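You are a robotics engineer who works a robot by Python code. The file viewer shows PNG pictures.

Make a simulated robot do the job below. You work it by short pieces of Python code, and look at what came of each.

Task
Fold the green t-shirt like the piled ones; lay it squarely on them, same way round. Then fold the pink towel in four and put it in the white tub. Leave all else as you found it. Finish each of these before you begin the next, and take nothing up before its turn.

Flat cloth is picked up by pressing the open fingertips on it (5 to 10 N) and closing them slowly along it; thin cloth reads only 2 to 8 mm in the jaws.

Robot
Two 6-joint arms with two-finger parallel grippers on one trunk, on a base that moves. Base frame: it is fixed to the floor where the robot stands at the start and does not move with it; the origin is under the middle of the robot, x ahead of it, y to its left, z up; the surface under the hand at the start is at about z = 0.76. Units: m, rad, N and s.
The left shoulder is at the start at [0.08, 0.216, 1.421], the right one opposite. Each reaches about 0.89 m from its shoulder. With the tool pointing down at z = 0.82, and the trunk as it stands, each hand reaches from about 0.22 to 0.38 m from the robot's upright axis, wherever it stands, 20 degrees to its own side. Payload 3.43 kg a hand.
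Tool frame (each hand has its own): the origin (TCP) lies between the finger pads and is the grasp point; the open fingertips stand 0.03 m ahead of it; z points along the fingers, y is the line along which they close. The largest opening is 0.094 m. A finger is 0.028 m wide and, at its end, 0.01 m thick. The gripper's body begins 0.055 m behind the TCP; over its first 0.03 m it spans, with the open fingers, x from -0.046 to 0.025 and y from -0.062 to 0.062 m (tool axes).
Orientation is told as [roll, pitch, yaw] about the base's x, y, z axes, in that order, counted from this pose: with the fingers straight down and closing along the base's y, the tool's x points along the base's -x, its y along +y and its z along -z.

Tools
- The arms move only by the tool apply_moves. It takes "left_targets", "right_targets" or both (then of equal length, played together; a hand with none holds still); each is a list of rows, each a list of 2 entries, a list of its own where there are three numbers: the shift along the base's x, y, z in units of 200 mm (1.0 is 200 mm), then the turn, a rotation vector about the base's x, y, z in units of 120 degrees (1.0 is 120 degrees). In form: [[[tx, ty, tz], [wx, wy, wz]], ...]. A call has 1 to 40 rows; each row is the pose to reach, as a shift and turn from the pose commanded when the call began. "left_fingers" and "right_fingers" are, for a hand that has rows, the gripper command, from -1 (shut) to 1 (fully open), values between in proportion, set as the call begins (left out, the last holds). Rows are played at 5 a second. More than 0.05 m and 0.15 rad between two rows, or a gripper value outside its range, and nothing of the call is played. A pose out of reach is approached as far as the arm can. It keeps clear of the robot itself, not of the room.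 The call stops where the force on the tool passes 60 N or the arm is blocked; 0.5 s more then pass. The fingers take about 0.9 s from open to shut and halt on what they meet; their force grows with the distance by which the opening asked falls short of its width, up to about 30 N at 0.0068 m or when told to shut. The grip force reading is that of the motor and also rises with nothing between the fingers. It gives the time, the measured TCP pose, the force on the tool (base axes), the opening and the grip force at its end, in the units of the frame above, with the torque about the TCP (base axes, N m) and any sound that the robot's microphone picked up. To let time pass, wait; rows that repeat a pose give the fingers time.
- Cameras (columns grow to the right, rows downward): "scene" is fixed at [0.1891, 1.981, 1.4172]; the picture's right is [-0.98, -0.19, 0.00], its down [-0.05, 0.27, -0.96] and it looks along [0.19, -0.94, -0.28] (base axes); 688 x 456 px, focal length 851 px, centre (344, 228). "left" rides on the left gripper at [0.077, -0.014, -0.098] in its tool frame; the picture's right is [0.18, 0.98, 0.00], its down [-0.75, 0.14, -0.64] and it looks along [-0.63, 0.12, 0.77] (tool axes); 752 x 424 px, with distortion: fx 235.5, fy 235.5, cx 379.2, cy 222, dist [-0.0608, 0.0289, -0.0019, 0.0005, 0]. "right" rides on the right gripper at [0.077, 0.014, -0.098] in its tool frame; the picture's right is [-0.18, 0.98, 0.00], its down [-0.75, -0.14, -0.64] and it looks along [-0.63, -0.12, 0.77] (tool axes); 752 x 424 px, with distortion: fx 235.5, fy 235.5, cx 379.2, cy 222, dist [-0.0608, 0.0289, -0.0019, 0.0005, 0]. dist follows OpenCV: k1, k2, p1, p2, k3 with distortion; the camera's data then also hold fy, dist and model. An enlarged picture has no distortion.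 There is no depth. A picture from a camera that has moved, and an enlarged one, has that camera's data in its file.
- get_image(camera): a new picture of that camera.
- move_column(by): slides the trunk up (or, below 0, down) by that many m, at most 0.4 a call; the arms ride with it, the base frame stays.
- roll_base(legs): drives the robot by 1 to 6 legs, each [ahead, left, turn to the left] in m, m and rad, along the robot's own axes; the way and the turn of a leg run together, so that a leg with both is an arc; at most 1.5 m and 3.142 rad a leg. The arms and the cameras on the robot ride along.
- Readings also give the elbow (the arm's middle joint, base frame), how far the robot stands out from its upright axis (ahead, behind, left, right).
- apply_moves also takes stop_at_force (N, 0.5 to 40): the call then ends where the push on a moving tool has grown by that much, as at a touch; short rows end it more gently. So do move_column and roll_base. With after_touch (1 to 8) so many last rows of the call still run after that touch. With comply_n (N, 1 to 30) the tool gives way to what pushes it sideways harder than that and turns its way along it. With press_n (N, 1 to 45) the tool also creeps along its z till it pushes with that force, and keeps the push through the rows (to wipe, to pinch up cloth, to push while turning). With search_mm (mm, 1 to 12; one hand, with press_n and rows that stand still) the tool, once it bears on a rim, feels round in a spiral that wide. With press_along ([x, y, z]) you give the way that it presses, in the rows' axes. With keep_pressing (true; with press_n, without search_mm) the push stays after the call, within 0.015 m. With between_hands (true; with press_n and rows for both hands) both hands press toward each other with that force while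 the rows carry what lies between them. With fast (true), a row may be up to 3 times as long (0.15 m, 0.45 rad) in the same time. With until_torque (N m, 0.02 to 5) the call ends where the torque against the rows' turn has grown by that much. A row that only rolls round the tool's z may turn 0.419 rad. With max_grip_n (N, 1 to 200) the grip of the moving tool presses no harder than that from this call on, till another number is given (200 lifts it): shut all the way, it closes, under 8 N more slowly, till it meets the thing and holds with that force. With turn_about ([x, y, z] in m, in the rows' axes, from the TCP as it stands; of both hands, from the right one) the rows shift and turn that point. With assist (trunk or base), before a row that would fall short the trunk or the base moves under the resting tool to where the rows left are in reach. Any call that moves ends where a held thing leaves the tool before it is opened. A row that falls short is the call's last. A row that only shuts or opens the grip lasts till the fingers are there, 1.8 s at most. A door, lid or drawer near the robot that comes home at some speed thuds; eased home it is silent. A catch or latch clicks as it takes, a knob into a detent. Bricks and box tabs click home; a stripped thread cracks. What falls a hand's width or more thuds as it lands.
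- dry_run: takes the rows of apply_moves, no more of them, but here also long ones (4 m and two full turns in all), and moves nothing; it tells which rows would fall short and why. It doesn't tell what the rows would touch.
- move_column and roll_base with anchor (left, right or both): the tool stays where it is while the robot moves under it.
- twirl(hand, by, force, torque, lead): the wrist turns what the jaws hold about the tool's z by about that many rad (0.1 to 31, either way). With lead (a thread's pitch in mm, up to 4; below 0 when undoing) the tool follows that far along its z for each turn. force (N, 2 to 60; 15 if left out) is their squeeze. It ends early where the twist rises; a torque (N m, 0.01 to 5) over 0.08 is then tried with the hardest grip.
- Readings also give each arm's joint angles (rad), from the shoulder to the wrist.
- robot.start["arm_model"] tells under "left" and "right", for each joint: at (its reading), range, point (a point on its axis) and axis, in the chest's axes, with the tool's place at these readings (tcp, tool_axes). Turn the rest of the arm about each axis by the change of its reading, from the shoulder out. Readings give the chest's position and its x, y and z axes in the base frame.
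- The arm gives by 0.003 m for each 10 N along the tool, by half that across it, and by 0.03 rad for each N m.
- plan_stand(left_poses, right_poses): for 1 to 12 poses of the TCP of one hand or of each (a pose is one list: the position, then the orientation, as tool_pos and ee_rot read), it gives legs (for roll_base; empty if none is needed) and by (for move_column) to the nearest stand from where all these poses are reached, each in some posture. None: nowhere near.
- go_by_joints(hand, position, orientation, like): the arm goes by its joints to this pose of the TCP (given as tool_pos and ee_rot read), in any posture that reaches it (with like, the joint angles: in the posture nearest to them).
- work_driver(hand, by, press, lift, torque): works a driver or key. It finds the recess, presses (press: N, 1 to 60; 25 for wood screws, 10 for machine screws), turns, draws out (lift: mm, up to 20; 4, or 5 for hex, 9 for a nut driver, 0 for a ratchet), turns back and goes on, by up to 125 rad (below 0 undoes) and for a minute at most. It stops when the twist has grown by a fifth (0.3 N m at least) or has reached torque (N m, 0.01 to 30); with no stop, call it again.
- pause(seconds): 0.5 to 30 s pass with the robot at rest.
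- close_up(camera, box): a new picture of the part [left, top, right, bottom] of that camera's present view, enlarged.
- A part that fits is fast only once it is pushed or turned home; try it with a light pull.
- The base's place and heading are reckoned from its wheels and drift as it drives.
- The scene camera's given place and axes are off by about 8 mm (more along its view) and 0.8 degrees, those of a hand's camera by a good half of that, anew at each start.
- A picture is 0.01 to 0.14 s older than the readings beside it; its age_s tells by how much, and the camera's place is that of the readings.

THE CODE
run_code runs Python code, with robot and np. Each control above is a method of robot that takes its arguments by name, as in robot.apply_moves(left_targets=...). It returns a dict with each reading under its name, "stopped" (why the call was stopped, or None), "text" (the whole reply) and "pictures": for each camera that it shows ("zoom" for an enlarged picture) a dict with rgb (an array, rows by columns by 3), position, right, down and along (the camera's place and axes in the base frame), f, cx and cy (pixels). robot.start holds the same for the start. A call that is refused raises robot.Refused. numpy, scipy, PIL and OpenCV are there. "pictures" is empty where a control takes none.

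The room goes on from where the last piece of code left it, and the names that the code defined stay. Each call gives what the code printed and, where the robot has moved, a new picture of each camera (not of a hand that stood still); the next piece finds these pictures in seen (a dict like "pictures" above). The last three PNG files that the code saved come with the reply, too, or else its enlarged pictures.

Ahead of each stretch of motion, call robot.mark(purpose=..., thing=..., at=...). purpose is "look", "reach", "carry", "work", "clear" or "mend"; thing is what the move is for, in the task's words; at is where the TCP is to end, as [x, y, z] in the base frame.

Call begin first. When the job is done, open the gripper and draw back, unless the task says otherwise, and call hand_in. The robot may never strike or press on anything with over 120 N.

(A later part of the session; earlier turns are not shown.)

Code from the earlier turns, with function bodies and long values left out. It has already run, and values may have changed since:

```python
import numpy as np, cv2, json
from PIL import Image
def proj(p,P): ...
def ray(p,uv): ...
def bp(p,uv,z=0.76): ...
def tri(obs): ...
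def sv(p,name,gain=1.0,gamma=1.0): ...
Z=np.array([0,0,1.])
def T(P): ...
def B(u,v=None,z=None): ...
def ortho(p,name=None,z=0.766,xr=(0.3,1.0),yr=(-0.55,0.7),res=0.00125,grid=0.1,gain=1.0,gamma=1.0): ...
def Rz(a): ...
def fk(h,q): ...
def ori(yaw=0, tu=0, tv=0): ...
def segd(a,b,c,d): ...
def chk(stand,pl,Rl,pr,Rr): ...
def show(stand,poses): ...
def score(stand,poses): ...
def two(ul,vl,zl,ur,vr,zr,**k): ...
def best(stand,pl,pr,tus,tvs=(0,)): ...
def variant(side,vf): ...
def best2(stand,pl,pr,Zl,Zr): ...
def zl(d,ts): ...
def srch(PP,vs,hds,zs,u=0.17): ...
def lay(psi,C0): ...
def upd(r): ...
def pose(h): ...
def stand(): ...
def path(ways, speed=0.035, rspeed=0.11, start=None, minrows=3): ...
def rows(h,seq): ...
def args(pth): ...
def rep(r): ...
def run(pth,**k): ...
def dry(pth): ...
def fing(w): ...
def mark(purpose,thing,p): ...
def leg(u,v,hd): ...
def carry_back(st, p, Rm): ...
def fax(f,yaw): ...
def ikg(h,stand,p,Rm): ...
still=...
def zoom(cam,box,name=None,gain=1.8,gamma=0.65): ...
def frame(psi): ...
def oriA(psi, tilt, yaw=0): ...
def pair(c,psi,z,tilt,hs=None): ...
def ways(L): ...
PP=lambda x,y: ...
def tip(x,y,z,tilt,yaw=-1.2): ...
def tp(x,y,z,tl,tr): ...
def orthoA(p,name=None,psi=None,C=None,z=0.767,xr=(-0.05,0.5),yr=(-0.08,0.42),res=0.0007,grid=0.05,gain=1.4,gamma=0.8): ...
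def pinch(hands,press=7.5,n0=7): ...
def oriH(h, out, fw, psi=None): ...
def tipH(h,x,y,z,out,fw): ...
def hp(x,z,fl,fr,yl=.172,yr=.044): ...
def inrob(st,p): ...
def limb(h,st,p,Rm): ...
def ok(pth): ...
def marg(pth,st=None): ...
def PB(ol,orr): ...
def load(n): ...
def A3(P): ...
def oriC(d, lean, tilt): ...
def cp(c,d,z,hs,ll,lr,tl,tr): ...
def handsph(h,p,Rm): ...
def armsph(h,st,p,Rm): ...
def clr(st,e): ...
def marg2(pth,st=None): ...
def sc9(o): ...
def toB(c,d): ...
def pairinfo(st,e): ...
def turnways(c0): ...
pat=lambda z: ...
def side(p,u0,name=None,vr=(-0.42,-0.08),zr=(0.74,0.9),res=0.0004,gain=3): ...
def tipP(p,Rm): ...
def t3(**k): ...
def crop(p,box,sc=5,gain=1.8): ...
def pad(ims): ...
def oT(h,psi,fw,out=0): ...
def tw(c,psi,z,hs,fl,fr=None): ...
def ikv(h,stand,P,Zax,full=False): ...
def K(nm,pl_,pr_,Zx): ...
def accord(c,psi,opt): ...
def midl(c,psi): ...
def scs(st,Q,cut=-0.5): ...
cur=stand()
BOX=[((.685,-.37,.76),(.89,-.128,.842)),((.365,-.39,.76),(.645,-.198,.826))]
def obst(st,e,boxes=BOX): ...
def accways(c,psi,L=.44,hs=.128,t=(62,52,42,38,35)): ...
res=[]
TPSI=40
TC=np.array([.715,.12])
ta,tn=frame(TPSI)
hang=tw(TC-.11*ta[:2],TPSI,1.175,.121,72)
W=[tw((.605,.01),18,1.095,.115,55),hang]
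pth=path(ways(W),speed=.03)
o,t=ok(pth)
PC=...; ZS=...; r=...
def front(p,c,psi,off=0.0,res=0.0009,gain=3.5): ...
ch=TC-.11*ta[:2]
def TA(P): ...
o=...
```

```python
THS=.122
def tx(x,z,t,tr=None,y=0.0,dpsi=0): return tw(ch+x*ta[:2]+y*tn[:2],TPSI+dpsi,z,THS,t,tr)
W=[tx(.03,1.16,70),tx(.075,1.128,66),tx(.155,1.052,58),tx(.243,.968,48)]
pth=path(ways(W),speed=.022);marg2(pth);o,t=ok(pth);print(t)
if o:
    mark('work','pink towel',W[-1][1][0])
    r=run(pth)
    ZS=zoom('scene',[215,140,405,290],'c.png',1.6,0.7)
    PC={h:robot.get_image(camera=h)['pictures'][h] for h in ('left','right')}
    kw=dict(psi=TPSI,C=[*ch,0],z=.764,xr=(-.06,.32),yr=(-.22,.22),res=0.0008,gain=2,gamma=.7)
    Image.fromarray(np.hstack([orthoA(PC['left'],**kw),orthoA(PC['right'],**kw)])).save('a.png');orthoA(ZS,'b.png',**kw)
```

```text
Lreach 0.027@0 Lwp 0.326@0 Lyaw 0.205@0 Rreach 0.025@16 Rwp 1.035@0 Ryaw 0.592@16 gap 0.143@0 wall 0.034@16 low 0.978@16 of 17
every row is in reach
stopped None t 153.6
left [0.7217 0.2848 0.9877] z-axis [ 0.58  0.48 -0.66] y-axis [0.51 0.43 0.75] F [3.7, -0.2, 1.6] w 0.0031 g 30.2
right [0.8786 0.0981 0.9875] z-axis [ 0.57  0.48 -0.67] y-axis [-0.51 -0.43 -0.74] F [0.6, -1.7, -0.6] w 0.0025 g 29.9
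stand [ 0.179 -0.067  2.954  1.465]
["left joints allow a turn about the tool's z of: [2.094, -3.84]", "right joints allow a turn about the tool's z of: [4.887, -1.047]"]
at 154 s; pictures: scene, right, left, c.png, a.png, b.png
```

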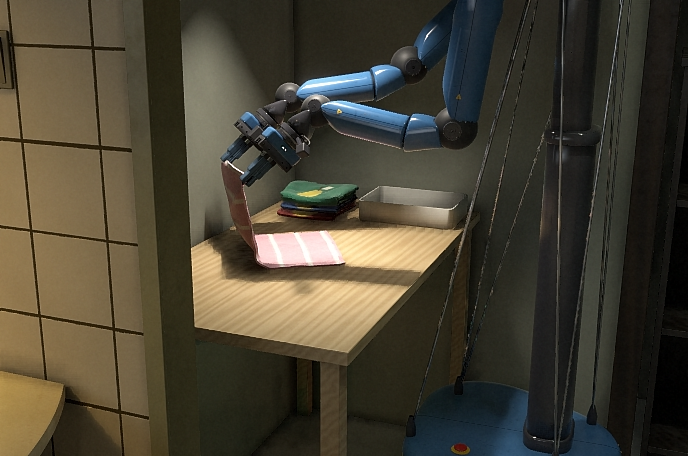

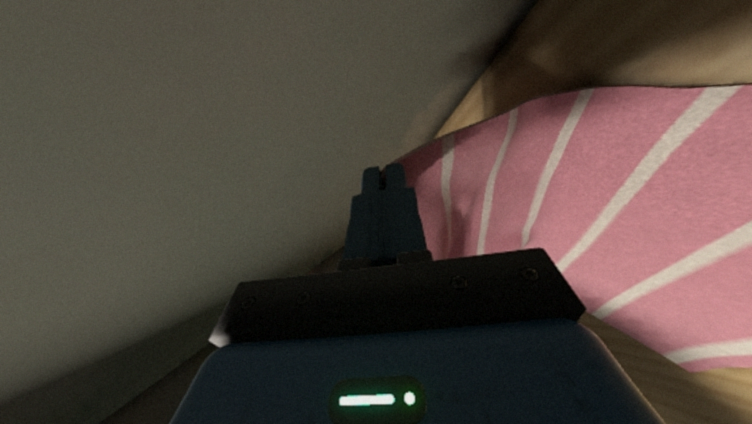

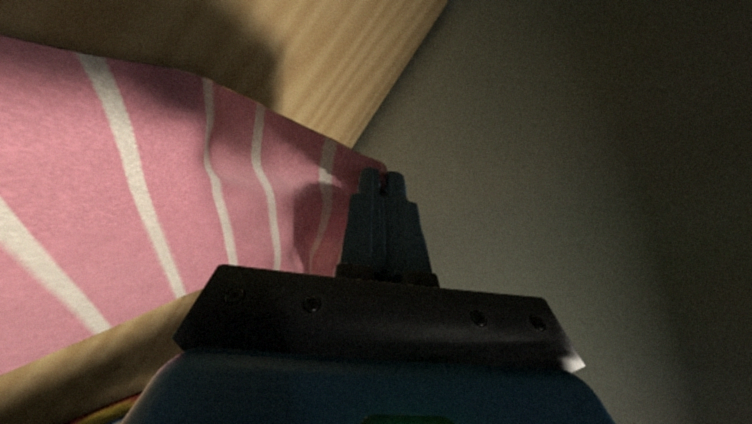

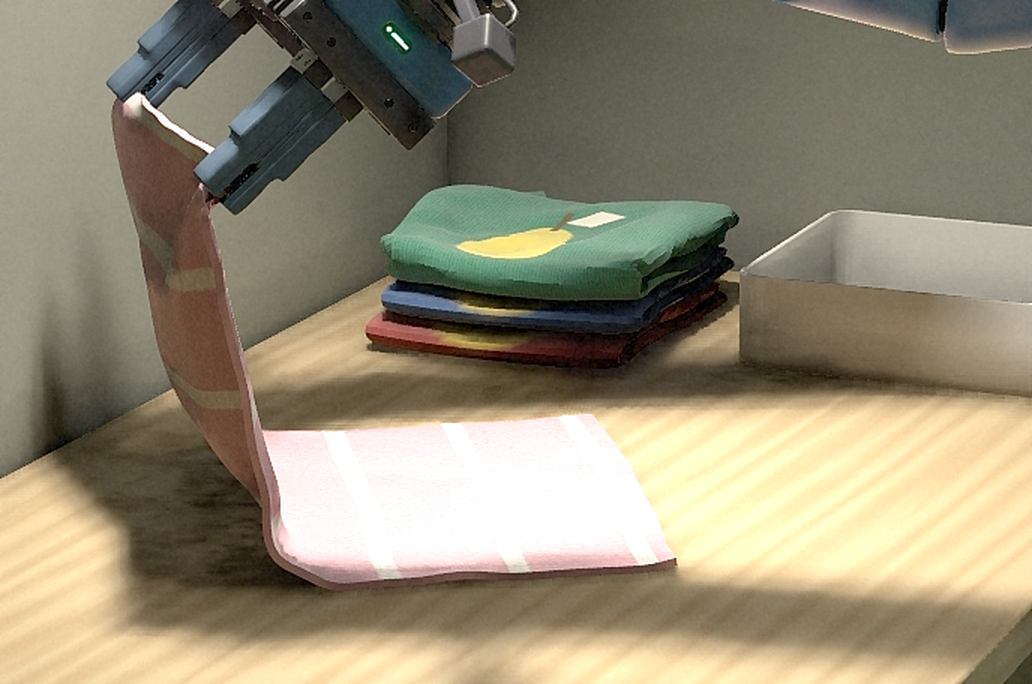

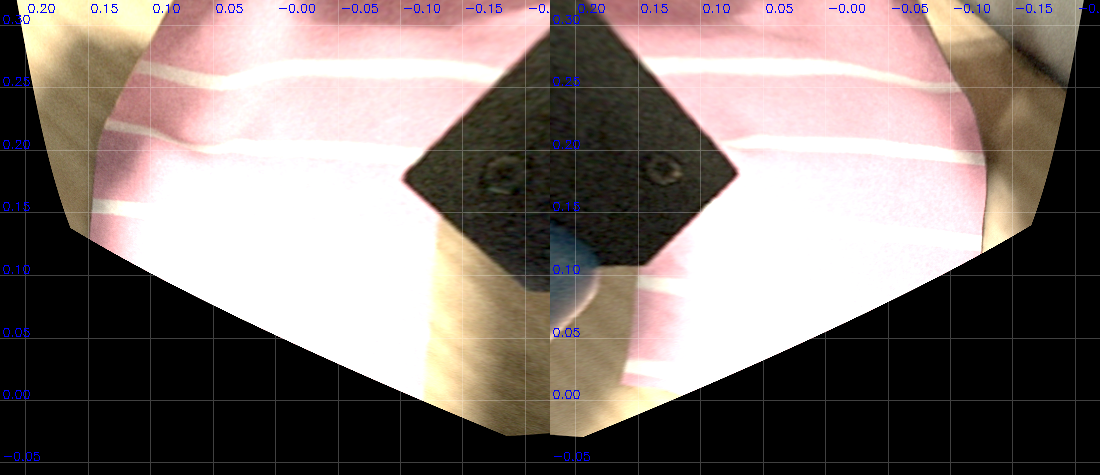

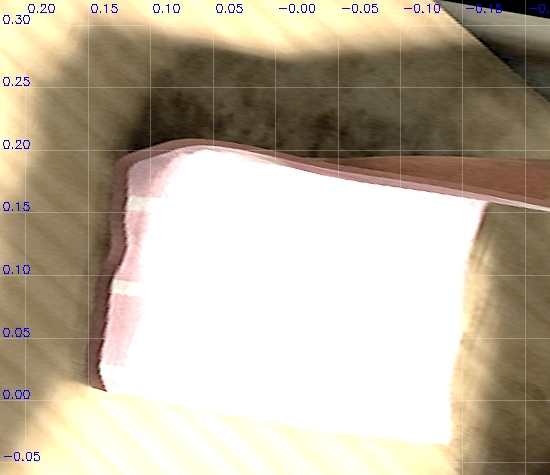

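```python
kw=dict(psi=TPSI,C=[*ch,0],z=.764,xr=(-.08,.28),yr=(-.22,.22),res=0.0008,gain=1.0,gamma=.9)
Image.fromarray(np.hstack([orthoA(PC['left'],**kw),orthoA(PC['right'],**kw)])).save('a.png');orthoA(ZS,'b.png',**kw)
# scene camera bias against the hand cameras, from fingertips
for h,uv in (('left',(212,190)),('right',(118,92))):
    p,Rm=pose(h);print(h,proj(ZS,B(p+0.03*Rm[:,2]))*1.5,uv)
```

```text
left [219.7484 211.9153] (212, 190)
right [122.2671 116.8681] (118, 92)
at 154 s; pictures: a.png, b.png
```

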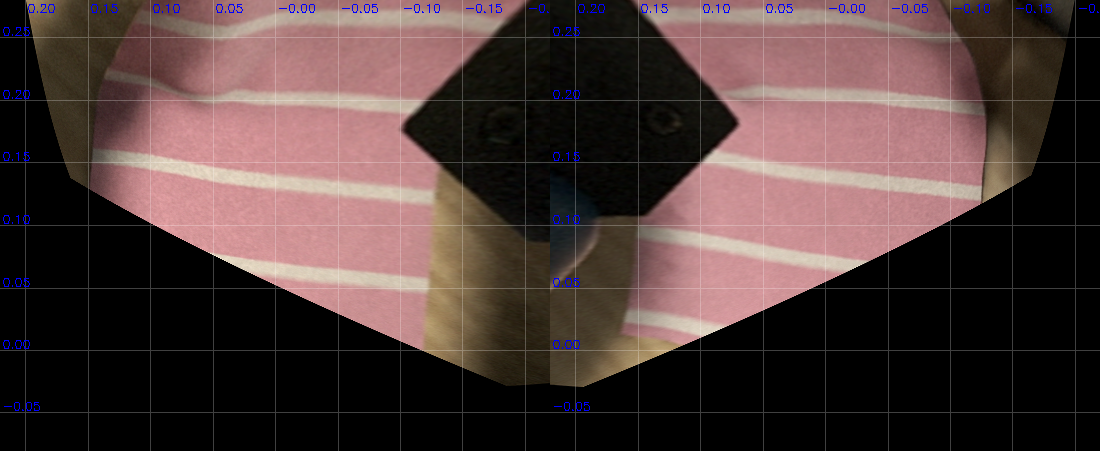

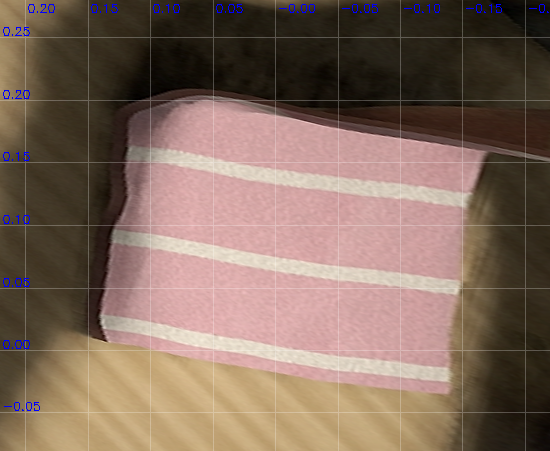

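```python
THS=.125
W=[tx(.20,.947,48,y=0,dpsi=-4),tx(.13,.897,47,y=.006,dpsi=-7),tx(.062,.83,42,y=.014,dpsi=-8),tx(.017,.780,33,y=.019,dpsi=-8.5)]
pth=path(ways(W),speed=.022);marg2(pth);print('obst',min(obst(stand(),e) for e in zip(pth['left'],pth['right'])));o,t=ok(pth);print(t)
if o:
    mark('work','pink towel',W[-1][1][0])
    r=run(pth)
    ZS=zoom('scene',[235,170,405,290],'c.png',1.2,0.8)
    PC={h:robot.get_image(camera=h)['pictures'][h] for h in ('left','right')}
    kw=dict(psi=TPSI,C=[*ch,0],z=.768,xr=(-.08,.28),yr=(-.22,.22),res=0.0008,gain=1.3,gamma=.8)
    Image.fromarray(np.hstack([orthoA(PC['left'],**kw),orthoA(PC['right'],**kw)])).save('a.png')
```

```text
Lreach 0.152@15 Lwp 0.961@0 Lyaw 0.827@15 Rreach 0.032@0 Rwp 1.318@15 Ryaw 0.588@7 gap 0.146@0 wall 0.042@0 low 0.815@15 of 16
obst 0.03467930349819601
every row is in reach
stopped None t 158.3
left [0.5519 0.1725 0.8057] z-axis [ 0.46  0.29 -0.84] y-axis [0.72 0.44 0.54] F [0.6, 0.2, 1.3] w 0.0031 g 30.1
right [ 0.6829 -0.0401  0.8058] z-axis [ 0.46  0.28 -0.84] y-axis [-0.72 -0.44 -0.54] F [2.2, -0.8, -0.9] w 0.0025 g 29.7
stand [ 0.179 -0.067  2.954  1.465]
["left joints allow a turn about the tool's z of: [2.269, -3.491]", "right joints allow a turn about the tool's z of: [4.538, -1.396]"]
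at 158 s; pictures: scene, right, left, c.png, a.png
```

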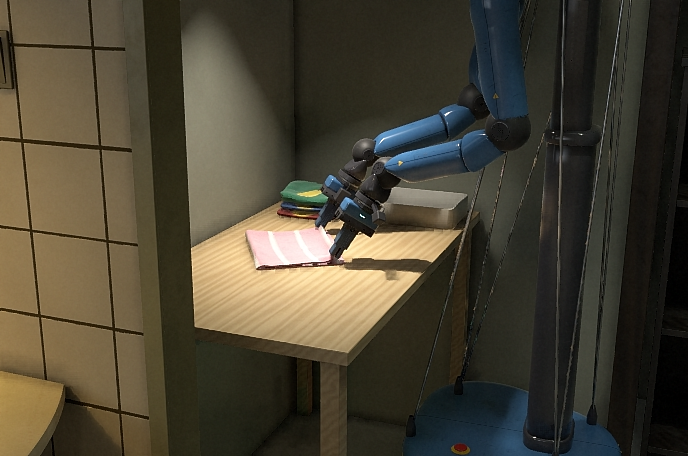

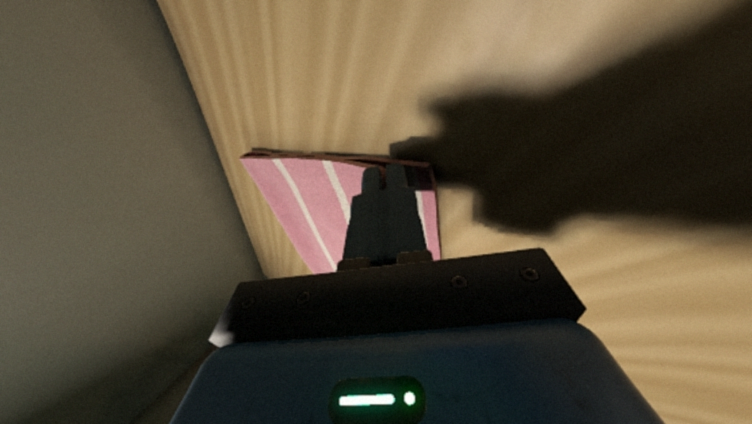

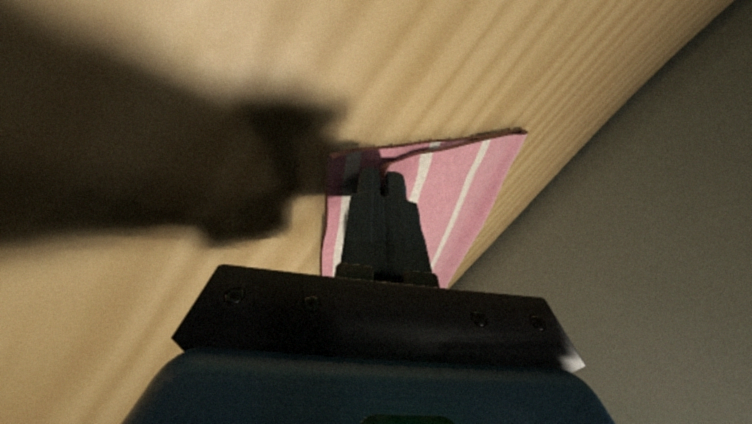

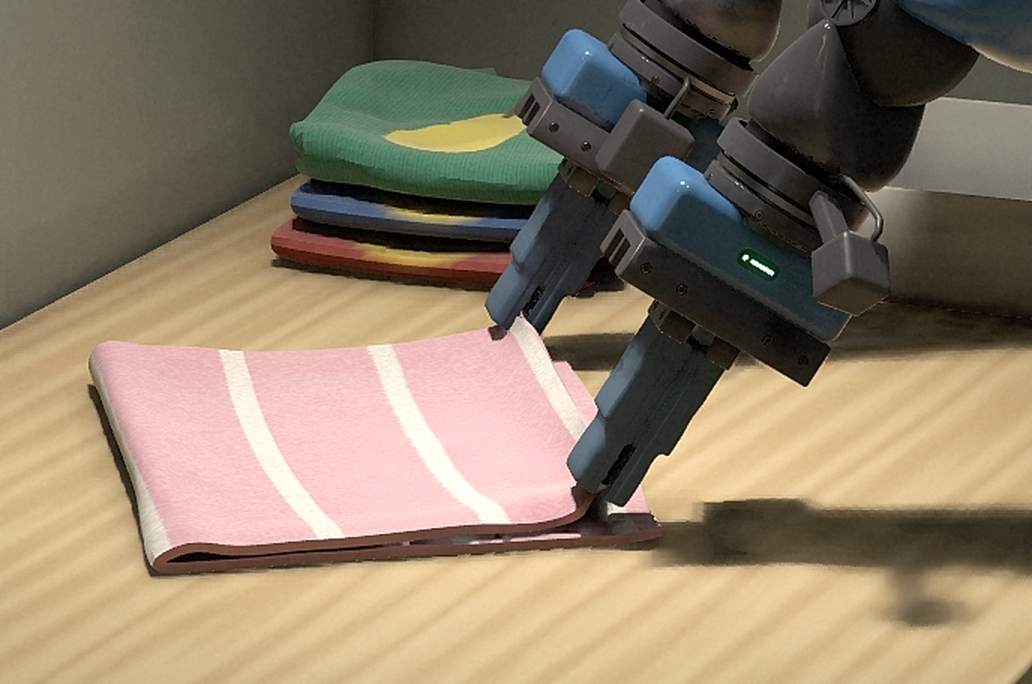

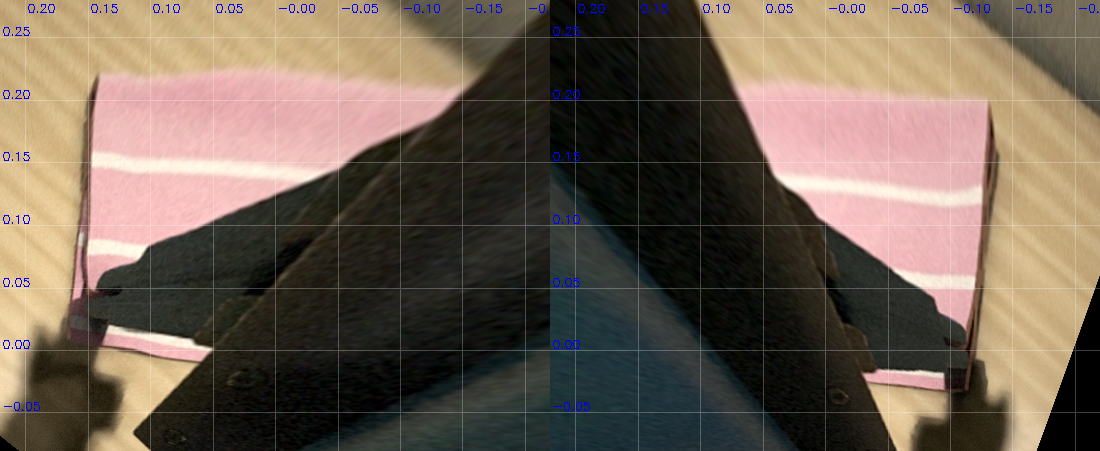

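```python
def tip_of(h): p,Rm=pose(h);return p+0.03*Rm[:,2],Rm
(tl_,Rl_),(tr_,Rr_)=tip_of('left'),tip_of('right')
e1=(tipP(tl_+.004*tn-.001*ta-.002*Z,Rl_),tipP(tr_-.011*ta+.001*tn-.002*Z,Rr_))
mark('work','pink towel',e1[1][0]);r=run(path(ways([e1]),minrows=2))
fa,fn=frame(TPSI-8.5)
e2=tuple((p-.016*fa+.012*Z,Rm) for p,Rm in e1)
e3=tuple((p-.03*fa+.075*Z,Rm) for p,Rm in e1)
pth=path(ways([e2,e3]),speed=.02);marg2(pth);print('obst',min(obst(stand(),e) for e in zip(pth['left'],pth['right'])))
mark('clear','pink towel',e3[1][0])
r=upd(robot.apply_moves(left_targets=still(2),right_targets=still(2),left_fingers=fing(0.018),right_fingers=fing(0.018),max_grip_n=200))
r=run(pth)
ZS=zoom('scene',[235,170,405,290],'c.png',1.2,0.8)
PC={h:robot.get_image(camera=h)['pictures'][h] for h in ('left','right')}
Image.fromarray(np.hstack([orthoA(PC['left'],**kw),orthoA(PC['right'],**kw)])).save('a.png')
```

```text
stopped None t 159.2
left [0.5489 0.1742 0.8038] z-axis [ 0.46  0.29 -0.84] y-axis [0.72 0.44 0.54] F [2.6, -0.2, 1.9] w 0.0031 g 30.1
right [ 0.6739 -0.0465  0.8042] z-axis [ 0.46  0.28 -0.84] y-axis [-0.72 -0.44 -0.54] F [2.0, -0.7, -2.2] w 0.0025 g 29.9
stand [ 0.179 -0.067  2.954  1.465]
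["left joints allow a turn about the tool's z of: [2.269, -3.491]", "right joints allow a turn about the tool's z of: [4.538, -1.396]"]
Lreach 0.162@0 Lwp 0.904@4 Lyaw 0.728@4 Rreach 0.093@0 Rwp 1.048@4 Ryaw 0.593@0 gap 0.153@0 wall 0.104@0 low 0.822@0 of 5
obst 0.049815441861450205
stopped None t 161.5
left [0.5225 0.159  0.8788] z-axis [ 0.46  0.29 -0.84] y-axis [0.72 0.44 0.54] F [0.2, -0.9, 0.9] w 0.0182 g 0.2
right [ 0.6479 -0.0624  0.8795] z-axis [ 0.46  0.28 -0.84] y-axis [-0.72 -0.44 -0.54] F [0.1, -1.0, -1.3] w 0.0176 g 0.0
stand [ 0.179 -0.067  2.954  1.465]
["left joints allow a turn about the tool's z of: [2.269, -3.491]", "right joints allow a turn about the tool's z of: [4.538, -1.396]"]
at 162 s; pictures: scene, right, left, c.png, a.png
```

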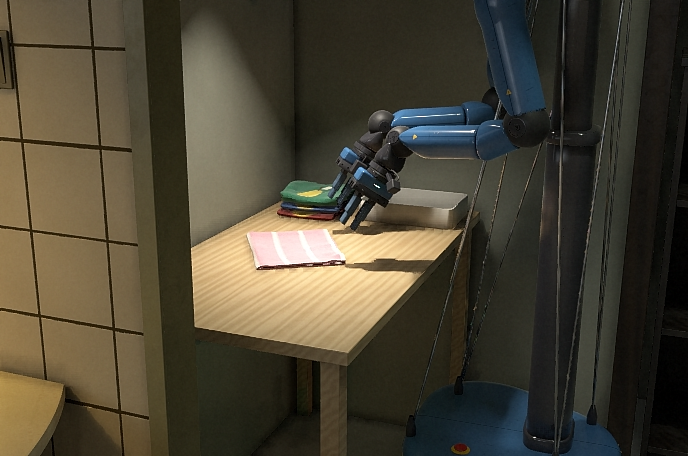

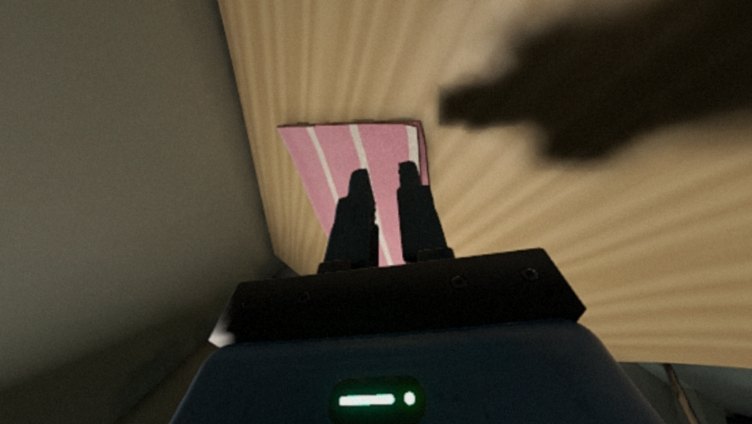

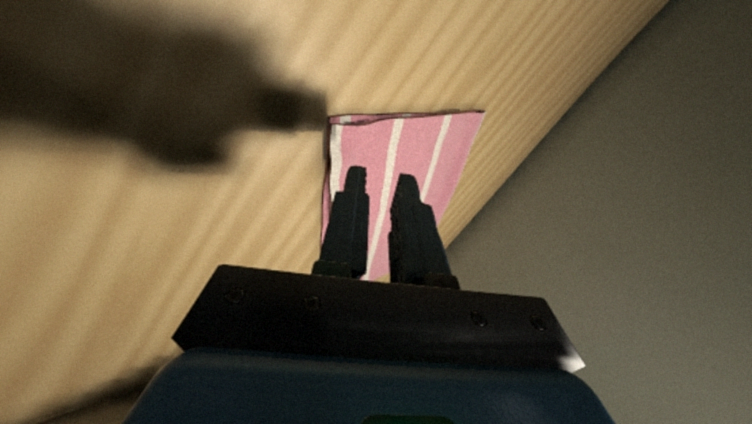

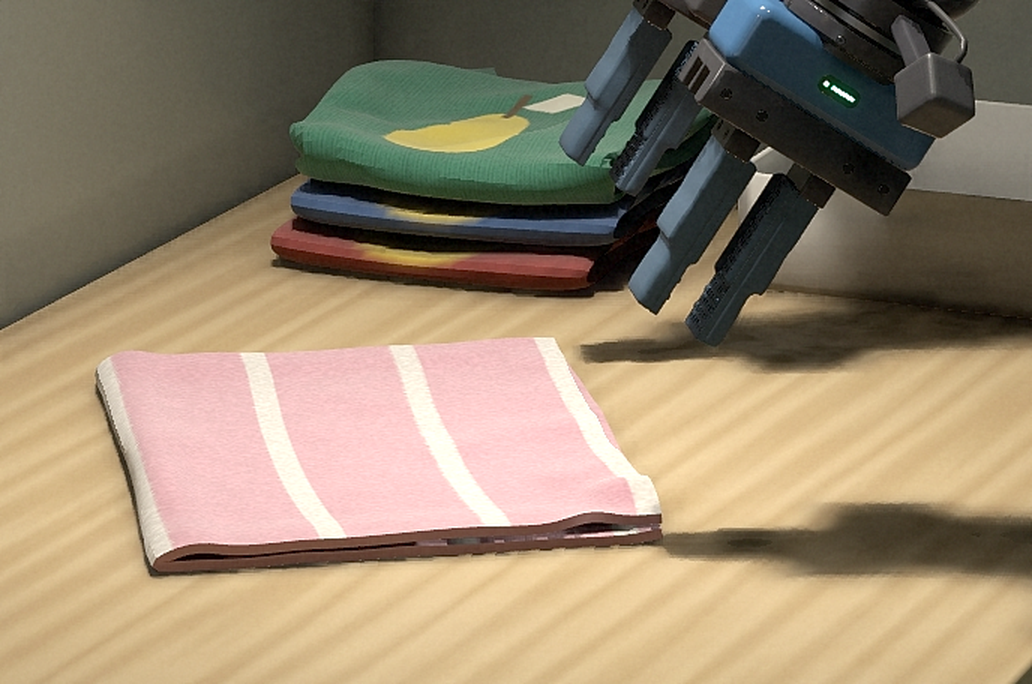

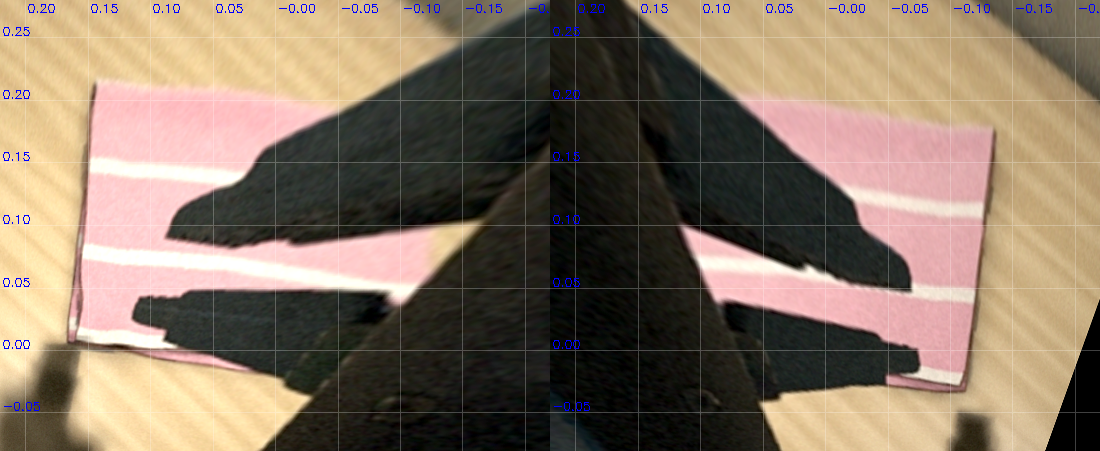

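```python
M0=np.array([*ch,0])-.013*ta+.027*tn;M1=np.array([*ch,0])+.197*ta+.005*tn
MC=(M0+M1)/2;MPSI=np.degrees(np.arctan2(*(M1-M0)[1::-1]));print(M0,M1,MPSI)
MH=.084
def mp(c,psi,z,tl,tr=None,ll=0,lr=0):
    # left hand far; tilt>0: fingers trail toward -n; lean>0: fingers toward +a
    a,n=frame(psi);c=np.array([c[0],c[1],z]);o=[]
    for sg,t,l in ((1,tl,ll),(-1,tl if tr is None else tr,lr)):
        o.append(tipP(c+sg*MH*a,oriC(psi+90,l,t)))
    return tuple(o)
TUBU=.504
KP=[('grasp',MC,MPSI,.765,[0]),('up',MC,MPSI,.88,[-30,-15,0]),('mid',(.6,-.08),18,.955,[-15,0,15,30,45]),('over',(TUBU,-.32),0,.955,[15,30,45]),('touch',(TUBU,-.35),0,.88,[15,25,35]),('lay',(TUBU,-.255),0,.785,[10,18,25])]
res=[]
for u in (.11,.14,.17):
  for v in (.06,.10,.14,.18):
    for hd in (-40,-32,-24,-16):
      for zc in (1.32,1.36,1.40):
        st=(u,v,np.radians(hd),zc);m=9;ts=[]
        for nm,c,psi,z_,opts in KP:
            b=max((sc9(clr(st,mp(c,psi,z_,t))[[0,1,2,3,4,5,6,7,8]]+np.array([0,0,0,0,0,0,.01,0,0])),t) for t in opts);m=min(m,b[0]);ts.append((float(round(b[0],1)),b[1]))
            if m<0.3:break
        res.append((round(m,2),u,v,hd,zc,ts))
res.sort(reverse=True);[print(*x) for x in res[:8]]
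```

```text
[0.6034 0.0616 0.    ] [0.7784 0.1798 0.    ] 34.01940047523655
1.29 0.17 0.14 -32 1.4 [(1.3, 0), (2.1, 0), (2.0, 45), (2.2, 45), (2.2, 35), (2.2, 25)]
0.9 0.14 0.18 -32 1.36 [(1.7, 0), (0.9, 0), (2.2, 45), (2.2, 45), (1.0, 35), (1.5, 25)]
0.89 0.17 0.14 -24 1.4 [(2.2, 0), (2.2, 0), (1.6, 45), (2.2, 45), (0.9, 35), (1.0, 25)]
0.75 0.14 0.1 -24 1.4 [(0.8, 0), (2.2, 0), (1.1, 45), (2.2, 45), (1.8, 35), (1.8, 25)]
0.73 0.14 0.14 -24 1.36 [(2.2, 0), (1.3, 0), (0.7, 45), (2.2, 45), (1.2, 35), (1.6, 25)]
0.65 0.17 0.18 -32 1.4 [(1.7, 0), (2.2, 0), (2.2, 45), (2.2, 45), (0.7, 35), (0.9, 25)]
0.65 0.14 0.14 -32 1.36 [(1.3, 0), (0.6, 0), (1.4, 45), (2.2, 45), (2.2, 35), (2.2, 25)]
0.59 0.17 0.18 -40 1.4 [(0.6, 0), (1.9, 0), (2.2, 30), (2.2, 45), (2.0, 35), (2.1, 25)]
at 162 s; pictures: none, as the robot has not moved
```

```python
ST=(.17,.14,np.radians(-31),1.395)
pre=mp(MC,MPSI,.815,0);tg=tuple(carry_back(ST,*x) for x in pre)
pth=path(ways([tg]),speed=.03,rspeed=.13);marg2(pth);o,t=ok(pth);print(t)
if o:
    mark('reach','pink towel',mp(MC,MPSI,.767,0)[1][0])
    r=run(pth,left_fingers=fing(.07),right_fingers=fing(.07))
    r=upd(robot.roll_base(legs=[leg(.17,.137,-30.3)]));rep(r)
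    r=upd(robot.move_column(by=-0.07));rep(r)
    PC={h:robot.get_image(camera=h)['pictures'][h] for h in ('left','right')}
    kw=dict(psi=MPSI,C=[*MC[:2],0],z=.769,xr=(-.16,.16),yr=(-.19,.19),res=0.0007,gain=1.3,gamma=.8,grid=.02)
    Image.fromarray(np.hstack([orthoA(PC['left'],**kw),orthoA(PC['right'],**kw)])).save('a.png')
```

```text
Lreach 0.135@19 Lwp 0.311@19 Lyaw 0.744@0 Rreach 0.061@19 Rwp 0.452@19 Ryaw 0.203@19 gap 0.015@16 wall 0.104@0 low 0.891@0 of 20
every row is in reach
stopped None t 166.0
left [0.6545 0.2853 0.9152] z-axis [-0.  0. -1.] y-axis [-0.93  0.37  0.  ] F [0.9, 0.0, 0.7] w 0.0703 g 0.1
right [0.591  0.1302 0.9149] z-axis [ 0. -0. -1.] y-axis [-0.93  0.38 -0.  ] F [-0.6, -1.5, -1.0] w 0.07 g 0.0
stand [ 0.179 -0.067  2.954  1.465]
["left joints allow a turn about the tool's z of: [3.84, -2.094]", "right joints allow a turn about the tool's z of: [3.142, -2.618]"]
stopped None t 168.1
left [0.7609 0.1705 0.915 ] z-axis [-0.  0. -1.] y-axis [-0.57  0.82  0.  ] F [0.3, -1.4, 2.2] w 0.0703 g 0.0
right [0.6231 0.0754 0.9146] z-axis [-0. -0. -1.] y-axis [-0.57  0.82  0.  ] F [0.1, 0.6, -0.4] w 0.07 g 0.1
stand [  0.169   0.129 -30.45    1.465]
stopped None t 169.5
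left [0.7613 0.1723 0.8454] z-axis [ 0.  0. -1.] y-axis [-0.57  0.82  0.  ] F [1.6, -2.4, 1.0] w 0.0703 g 0.0
right [0.6235 0.0772 0.8448] z-axis [-0. -0. -1.] y-axis [-0.57  0.82 -0.  ] F [0.2, -0.6, 0.4] w 0.07 g 0.1
stand [  0.169   0.129 -30.335   1.394]
at 170 s; pictures: scene, right, left, a.png
```

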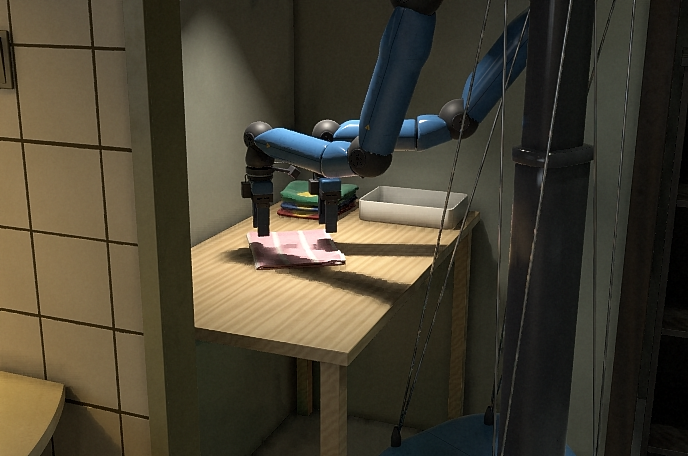

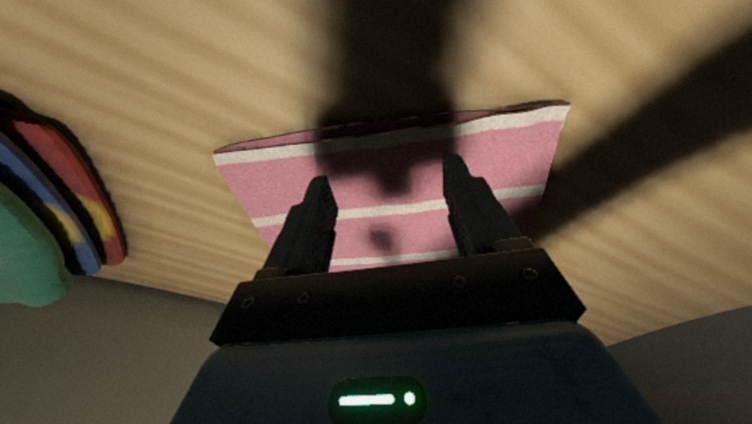

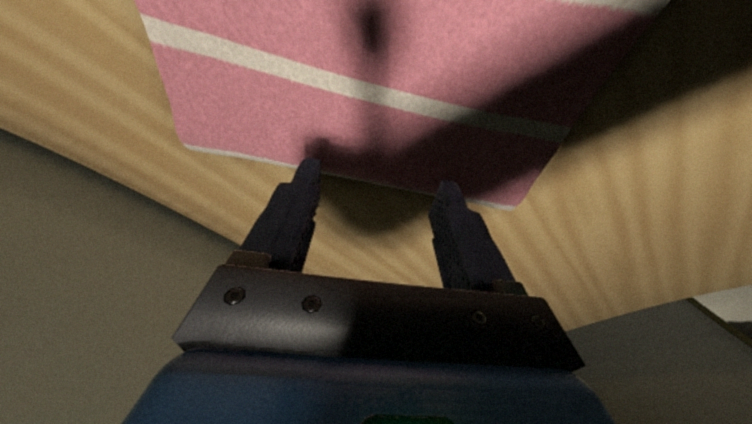

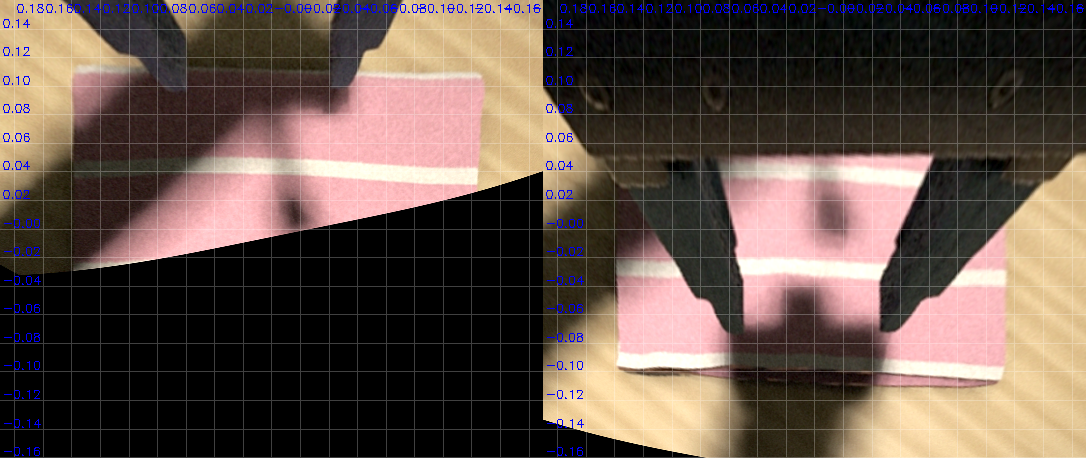

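```python
ma,mn=frame(MPSI);MC2=MC+.002*ma-.003*mn;MH=.085
g=mp(MC2,MPSI,.773,0);pth=path(ways([g]),speed=.016);marg2(pth);o,t=ok(pth);print(t)
if o:
    mark('reach','pink towel',g[1][0])
    r=run(pth)
    pinch(['left','right'],press=8.5,n0=8)
    zoom('left',[250,20,520,235],'a.png',1.8,0.7);zoom('right',[280,100,490,235],'b.png',2.5,0.6);zoom('scene',[235,180,375,285],'c.png',1.3,0.7)
```

```text
Lreach 0.104@3 Lwp 0.337@0 Lyaw 1.332@3 Rreach 0.033@3 Rwp 0.493@0 Ryaw 0.189@0 gap 0.023@0 wall 0.126@3 low 0.846@3 of 4
every row is in reach
stopped None t 171.3
left [0.7645 0.1664 0.8031] z-axis [-0.  0. -1.] y-axis [-0.56  0.83  0.  ] F [2.2, -0.9, 1.5] w 0.0703 g 0.0
right [0.6224 0.071  0.8024] z-axis [-0. -0. -1.] y-axis [-0.56  0.83 -0.  ] F [-0.4, -0.7, 1.1] w 0.07 g 0.0
stand [  0.169   0.129 -30.335   1.394]
["left joints allow a turn about the tool's z of: [3.84, -2.094]", "right joints allow a turn about the tool's z of: [3.142, -2.618]"]
stopped None t 173.1
left [0.7642 0.1663 0.797 ] z-axis [ 0.  0. -1.] y-axis [-0.56  0.83  0.  ] F [-0.5, -0.3, 7.4] w 0.0703 g 0.0
right [0.6229 0.071  0.797 ] z-axis [-0. -0. -1.] y-axis [-0.56  0.83 -0.  ] F [-1.8, -0.9, 8.0] w 0.07 g 0.1
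stand [  0.169   0.129 -30.335   1.395]
['left_mean force: [1.14, -1.31, 3.85]', 'right_mean force: [-1.76, -0.45, 4.95]', "left joints allow a turn about the tool's z of: [3.84, -2.094]", "right joints allow a turn about the tool's z of: [3.142, -2.618]"]
stopped None t 178.5
left [0.7642 0.1661 0.7972] z-axis [ 0.01 -0.   -1.  ] y-axis [-0.56  0.83 -0.  ] F [0.9, -1.6, 8.3] w 0.0154 g 4.6
right [0.6241 0.0712 0.797 ] z-axis [ 0.01  0.   -1.  ] y-axis [-0.56  0.83 -0.  ] F [0.2, 0.1, 8.1] w 0.0188 g 4.7
stand [  0.169   0.129 -30.335   1.395]
['left_mean force: [1.14, -2.04, 8.59]', 'right_mean force: [0.1, 0.29, 8.55]', "left joints allow a turn about the tool's z of: [3.84, -2.094]", "right joints allow a turn about the tool's z of: [3.142, -2.618]"]
at 179 s; pictures: scene, right, left, a.png, b.png, c.png
```

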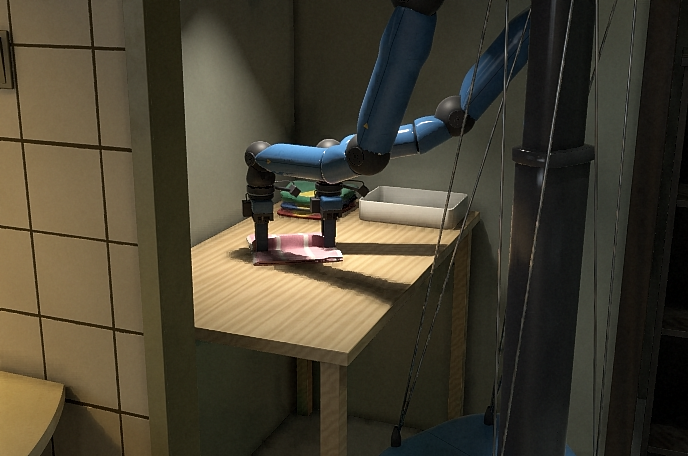

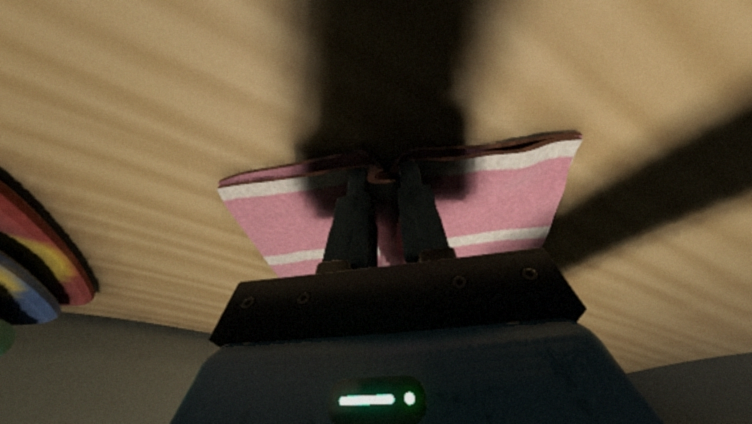

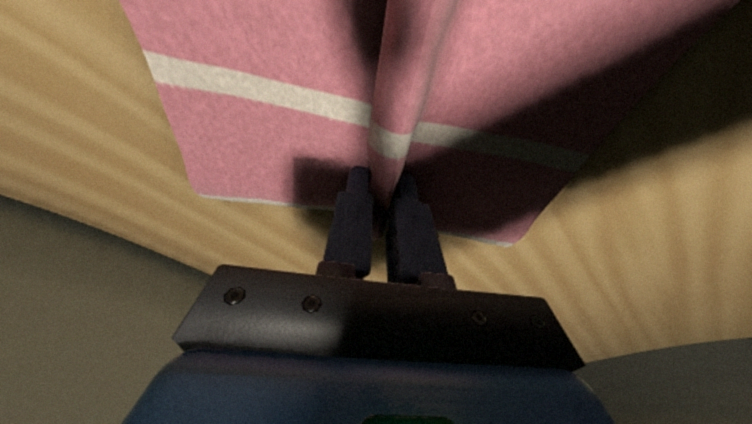

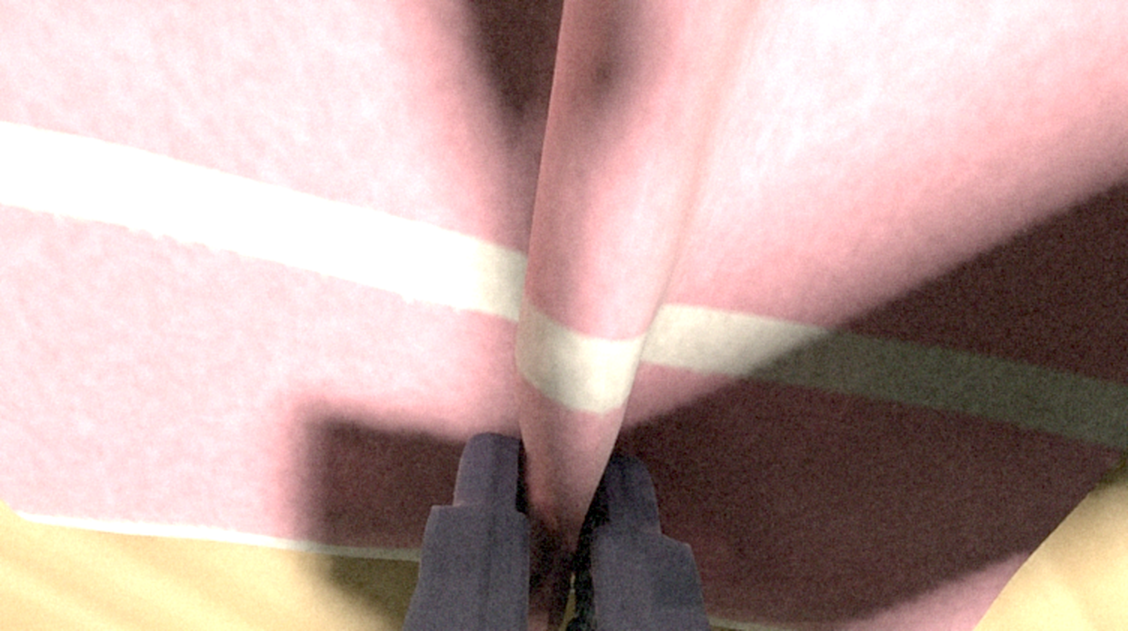

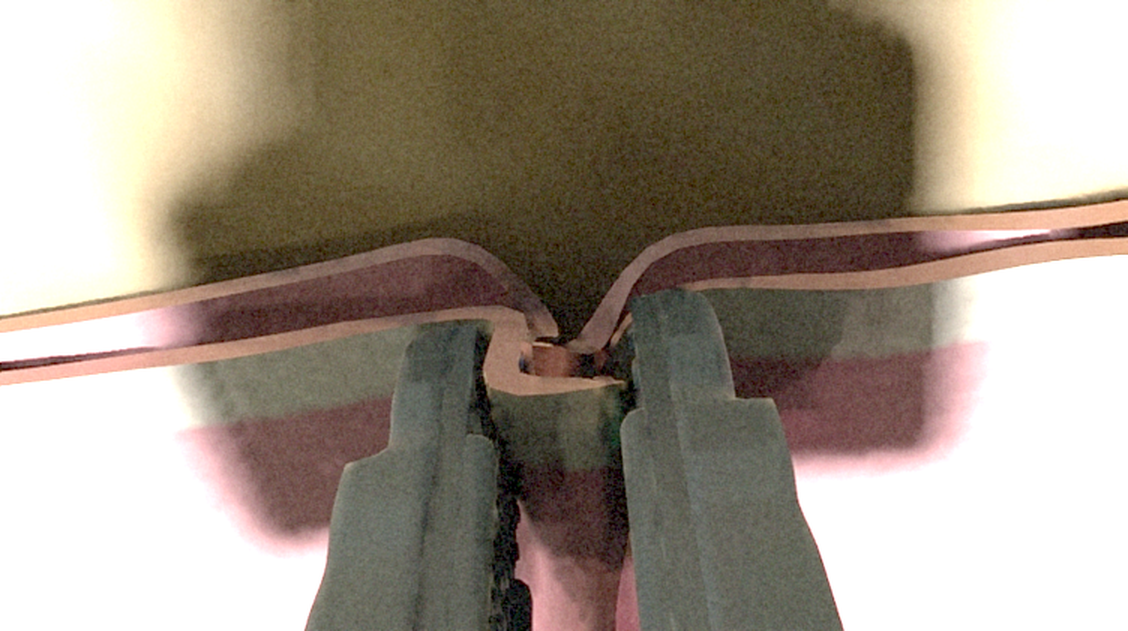

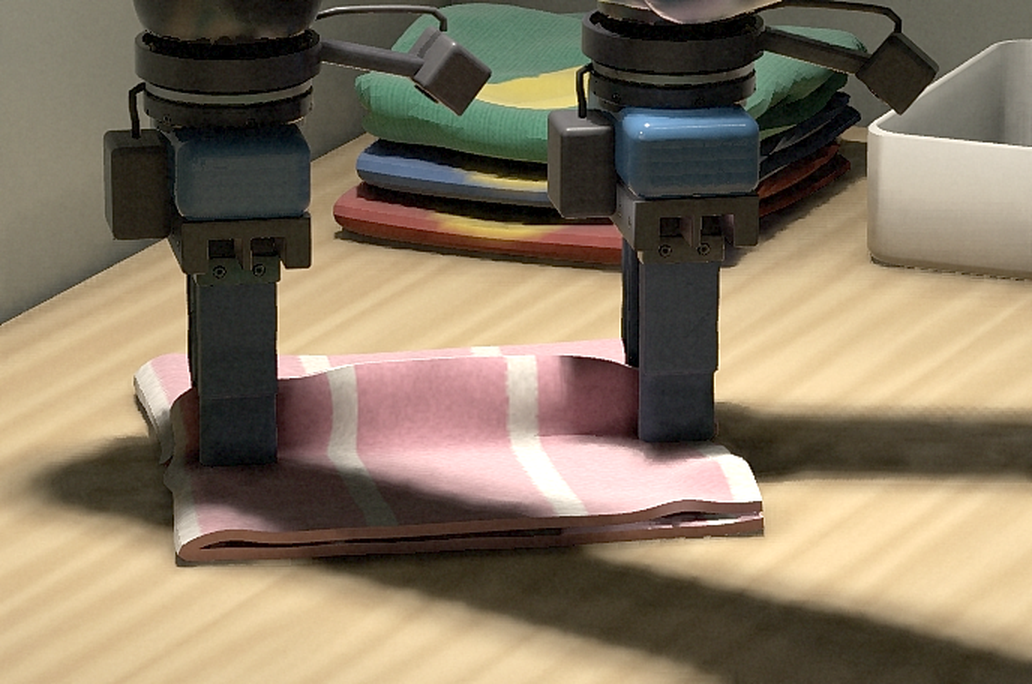

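```python
r=upd(robot.apply_moves(left_targets=still(3),right_targets=still(3),left_fingers=-1,right_fingers=-1,max_grip_n=20));rep(r)
W=[mp(MC2,MPSI,.83,0),mp(MC2[:2]+np.array([-.015,-.01]),MPSI-3,.905,0)]
pth=path(ways(W),speed=.022);marg2(pth);o,t=ok(pth);print(t)
if o:
    mark('work','pink towel',W[-1][1][0])
    r=run(pth)
    zoom('right',[230,0,560,235],'b.png',2.0,0.6);ZS=zoom('scene',[235,160,385,275],'c.png',1.5,0.7);zoom('left',[230,0,560,235],'a.png',2.0,0.6)
```

```text
stopped None t 179.6
left [0.7641 0.1664 0.7973] z-axis [ 0. -0. -1.] y-axis [-0.56  0.83 -0.  ] F [0.8, -2.0, 7.9] w 0.0109 g 15.4
right [0.6242 0.0718 0.7972] z-axis [ 0.  0. -1.] y-axis [-0.56  0.83 -0.  ] F [0.1, 0.1, 8.2] w 0.0143 g 15.8
stand [  0.169   0.129 -30.335   1.395]
['left_mean force: [0.42, -1.86, 8.15]', 'right_mean force: [0.24, 0.23, 8.11]', "left joints allow a turn about the tool's z of: [3.84, -2.094]", "right joints allow a turn about the tool's z of: [3.142, -2.618]"]
Lreach 0.109@0 Lwp 0.034@7 Lyaw 1.293@7 Rreach 0.038@0 Rwp 0.144@7 Ryaw 0.198@0 gap 0.024@0 wall 0.126@2 low 0.853@0 of 8
every row is in reach
stopped None t 181.7
left [0.7519 0.1533 0.9307] z-axis [-0.01  0.   -1.  ] y-axis [-0.52  0.86  0.  ] F [-0.2, -2.0, 0.4] w 0.0106 g 16.0
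right [0.6047 0.0638 0.9297] z-axis [-0.01 -0.   -1.  ] y-axis [-0.51  0.86  0.  ] F [0.9, 1.8, -2.8] w 0.0129 g 17.3
stand [  0.169   0.129 -30.335   1.394]
["left joints allow a turn about the tool's z of: [3.84, -2.094]", "right joints allow a turn about the tool's z of: [3.142, -2.793]"]
at 183 s; pictures: scene, right, left, b.png, c.png, a.png
```

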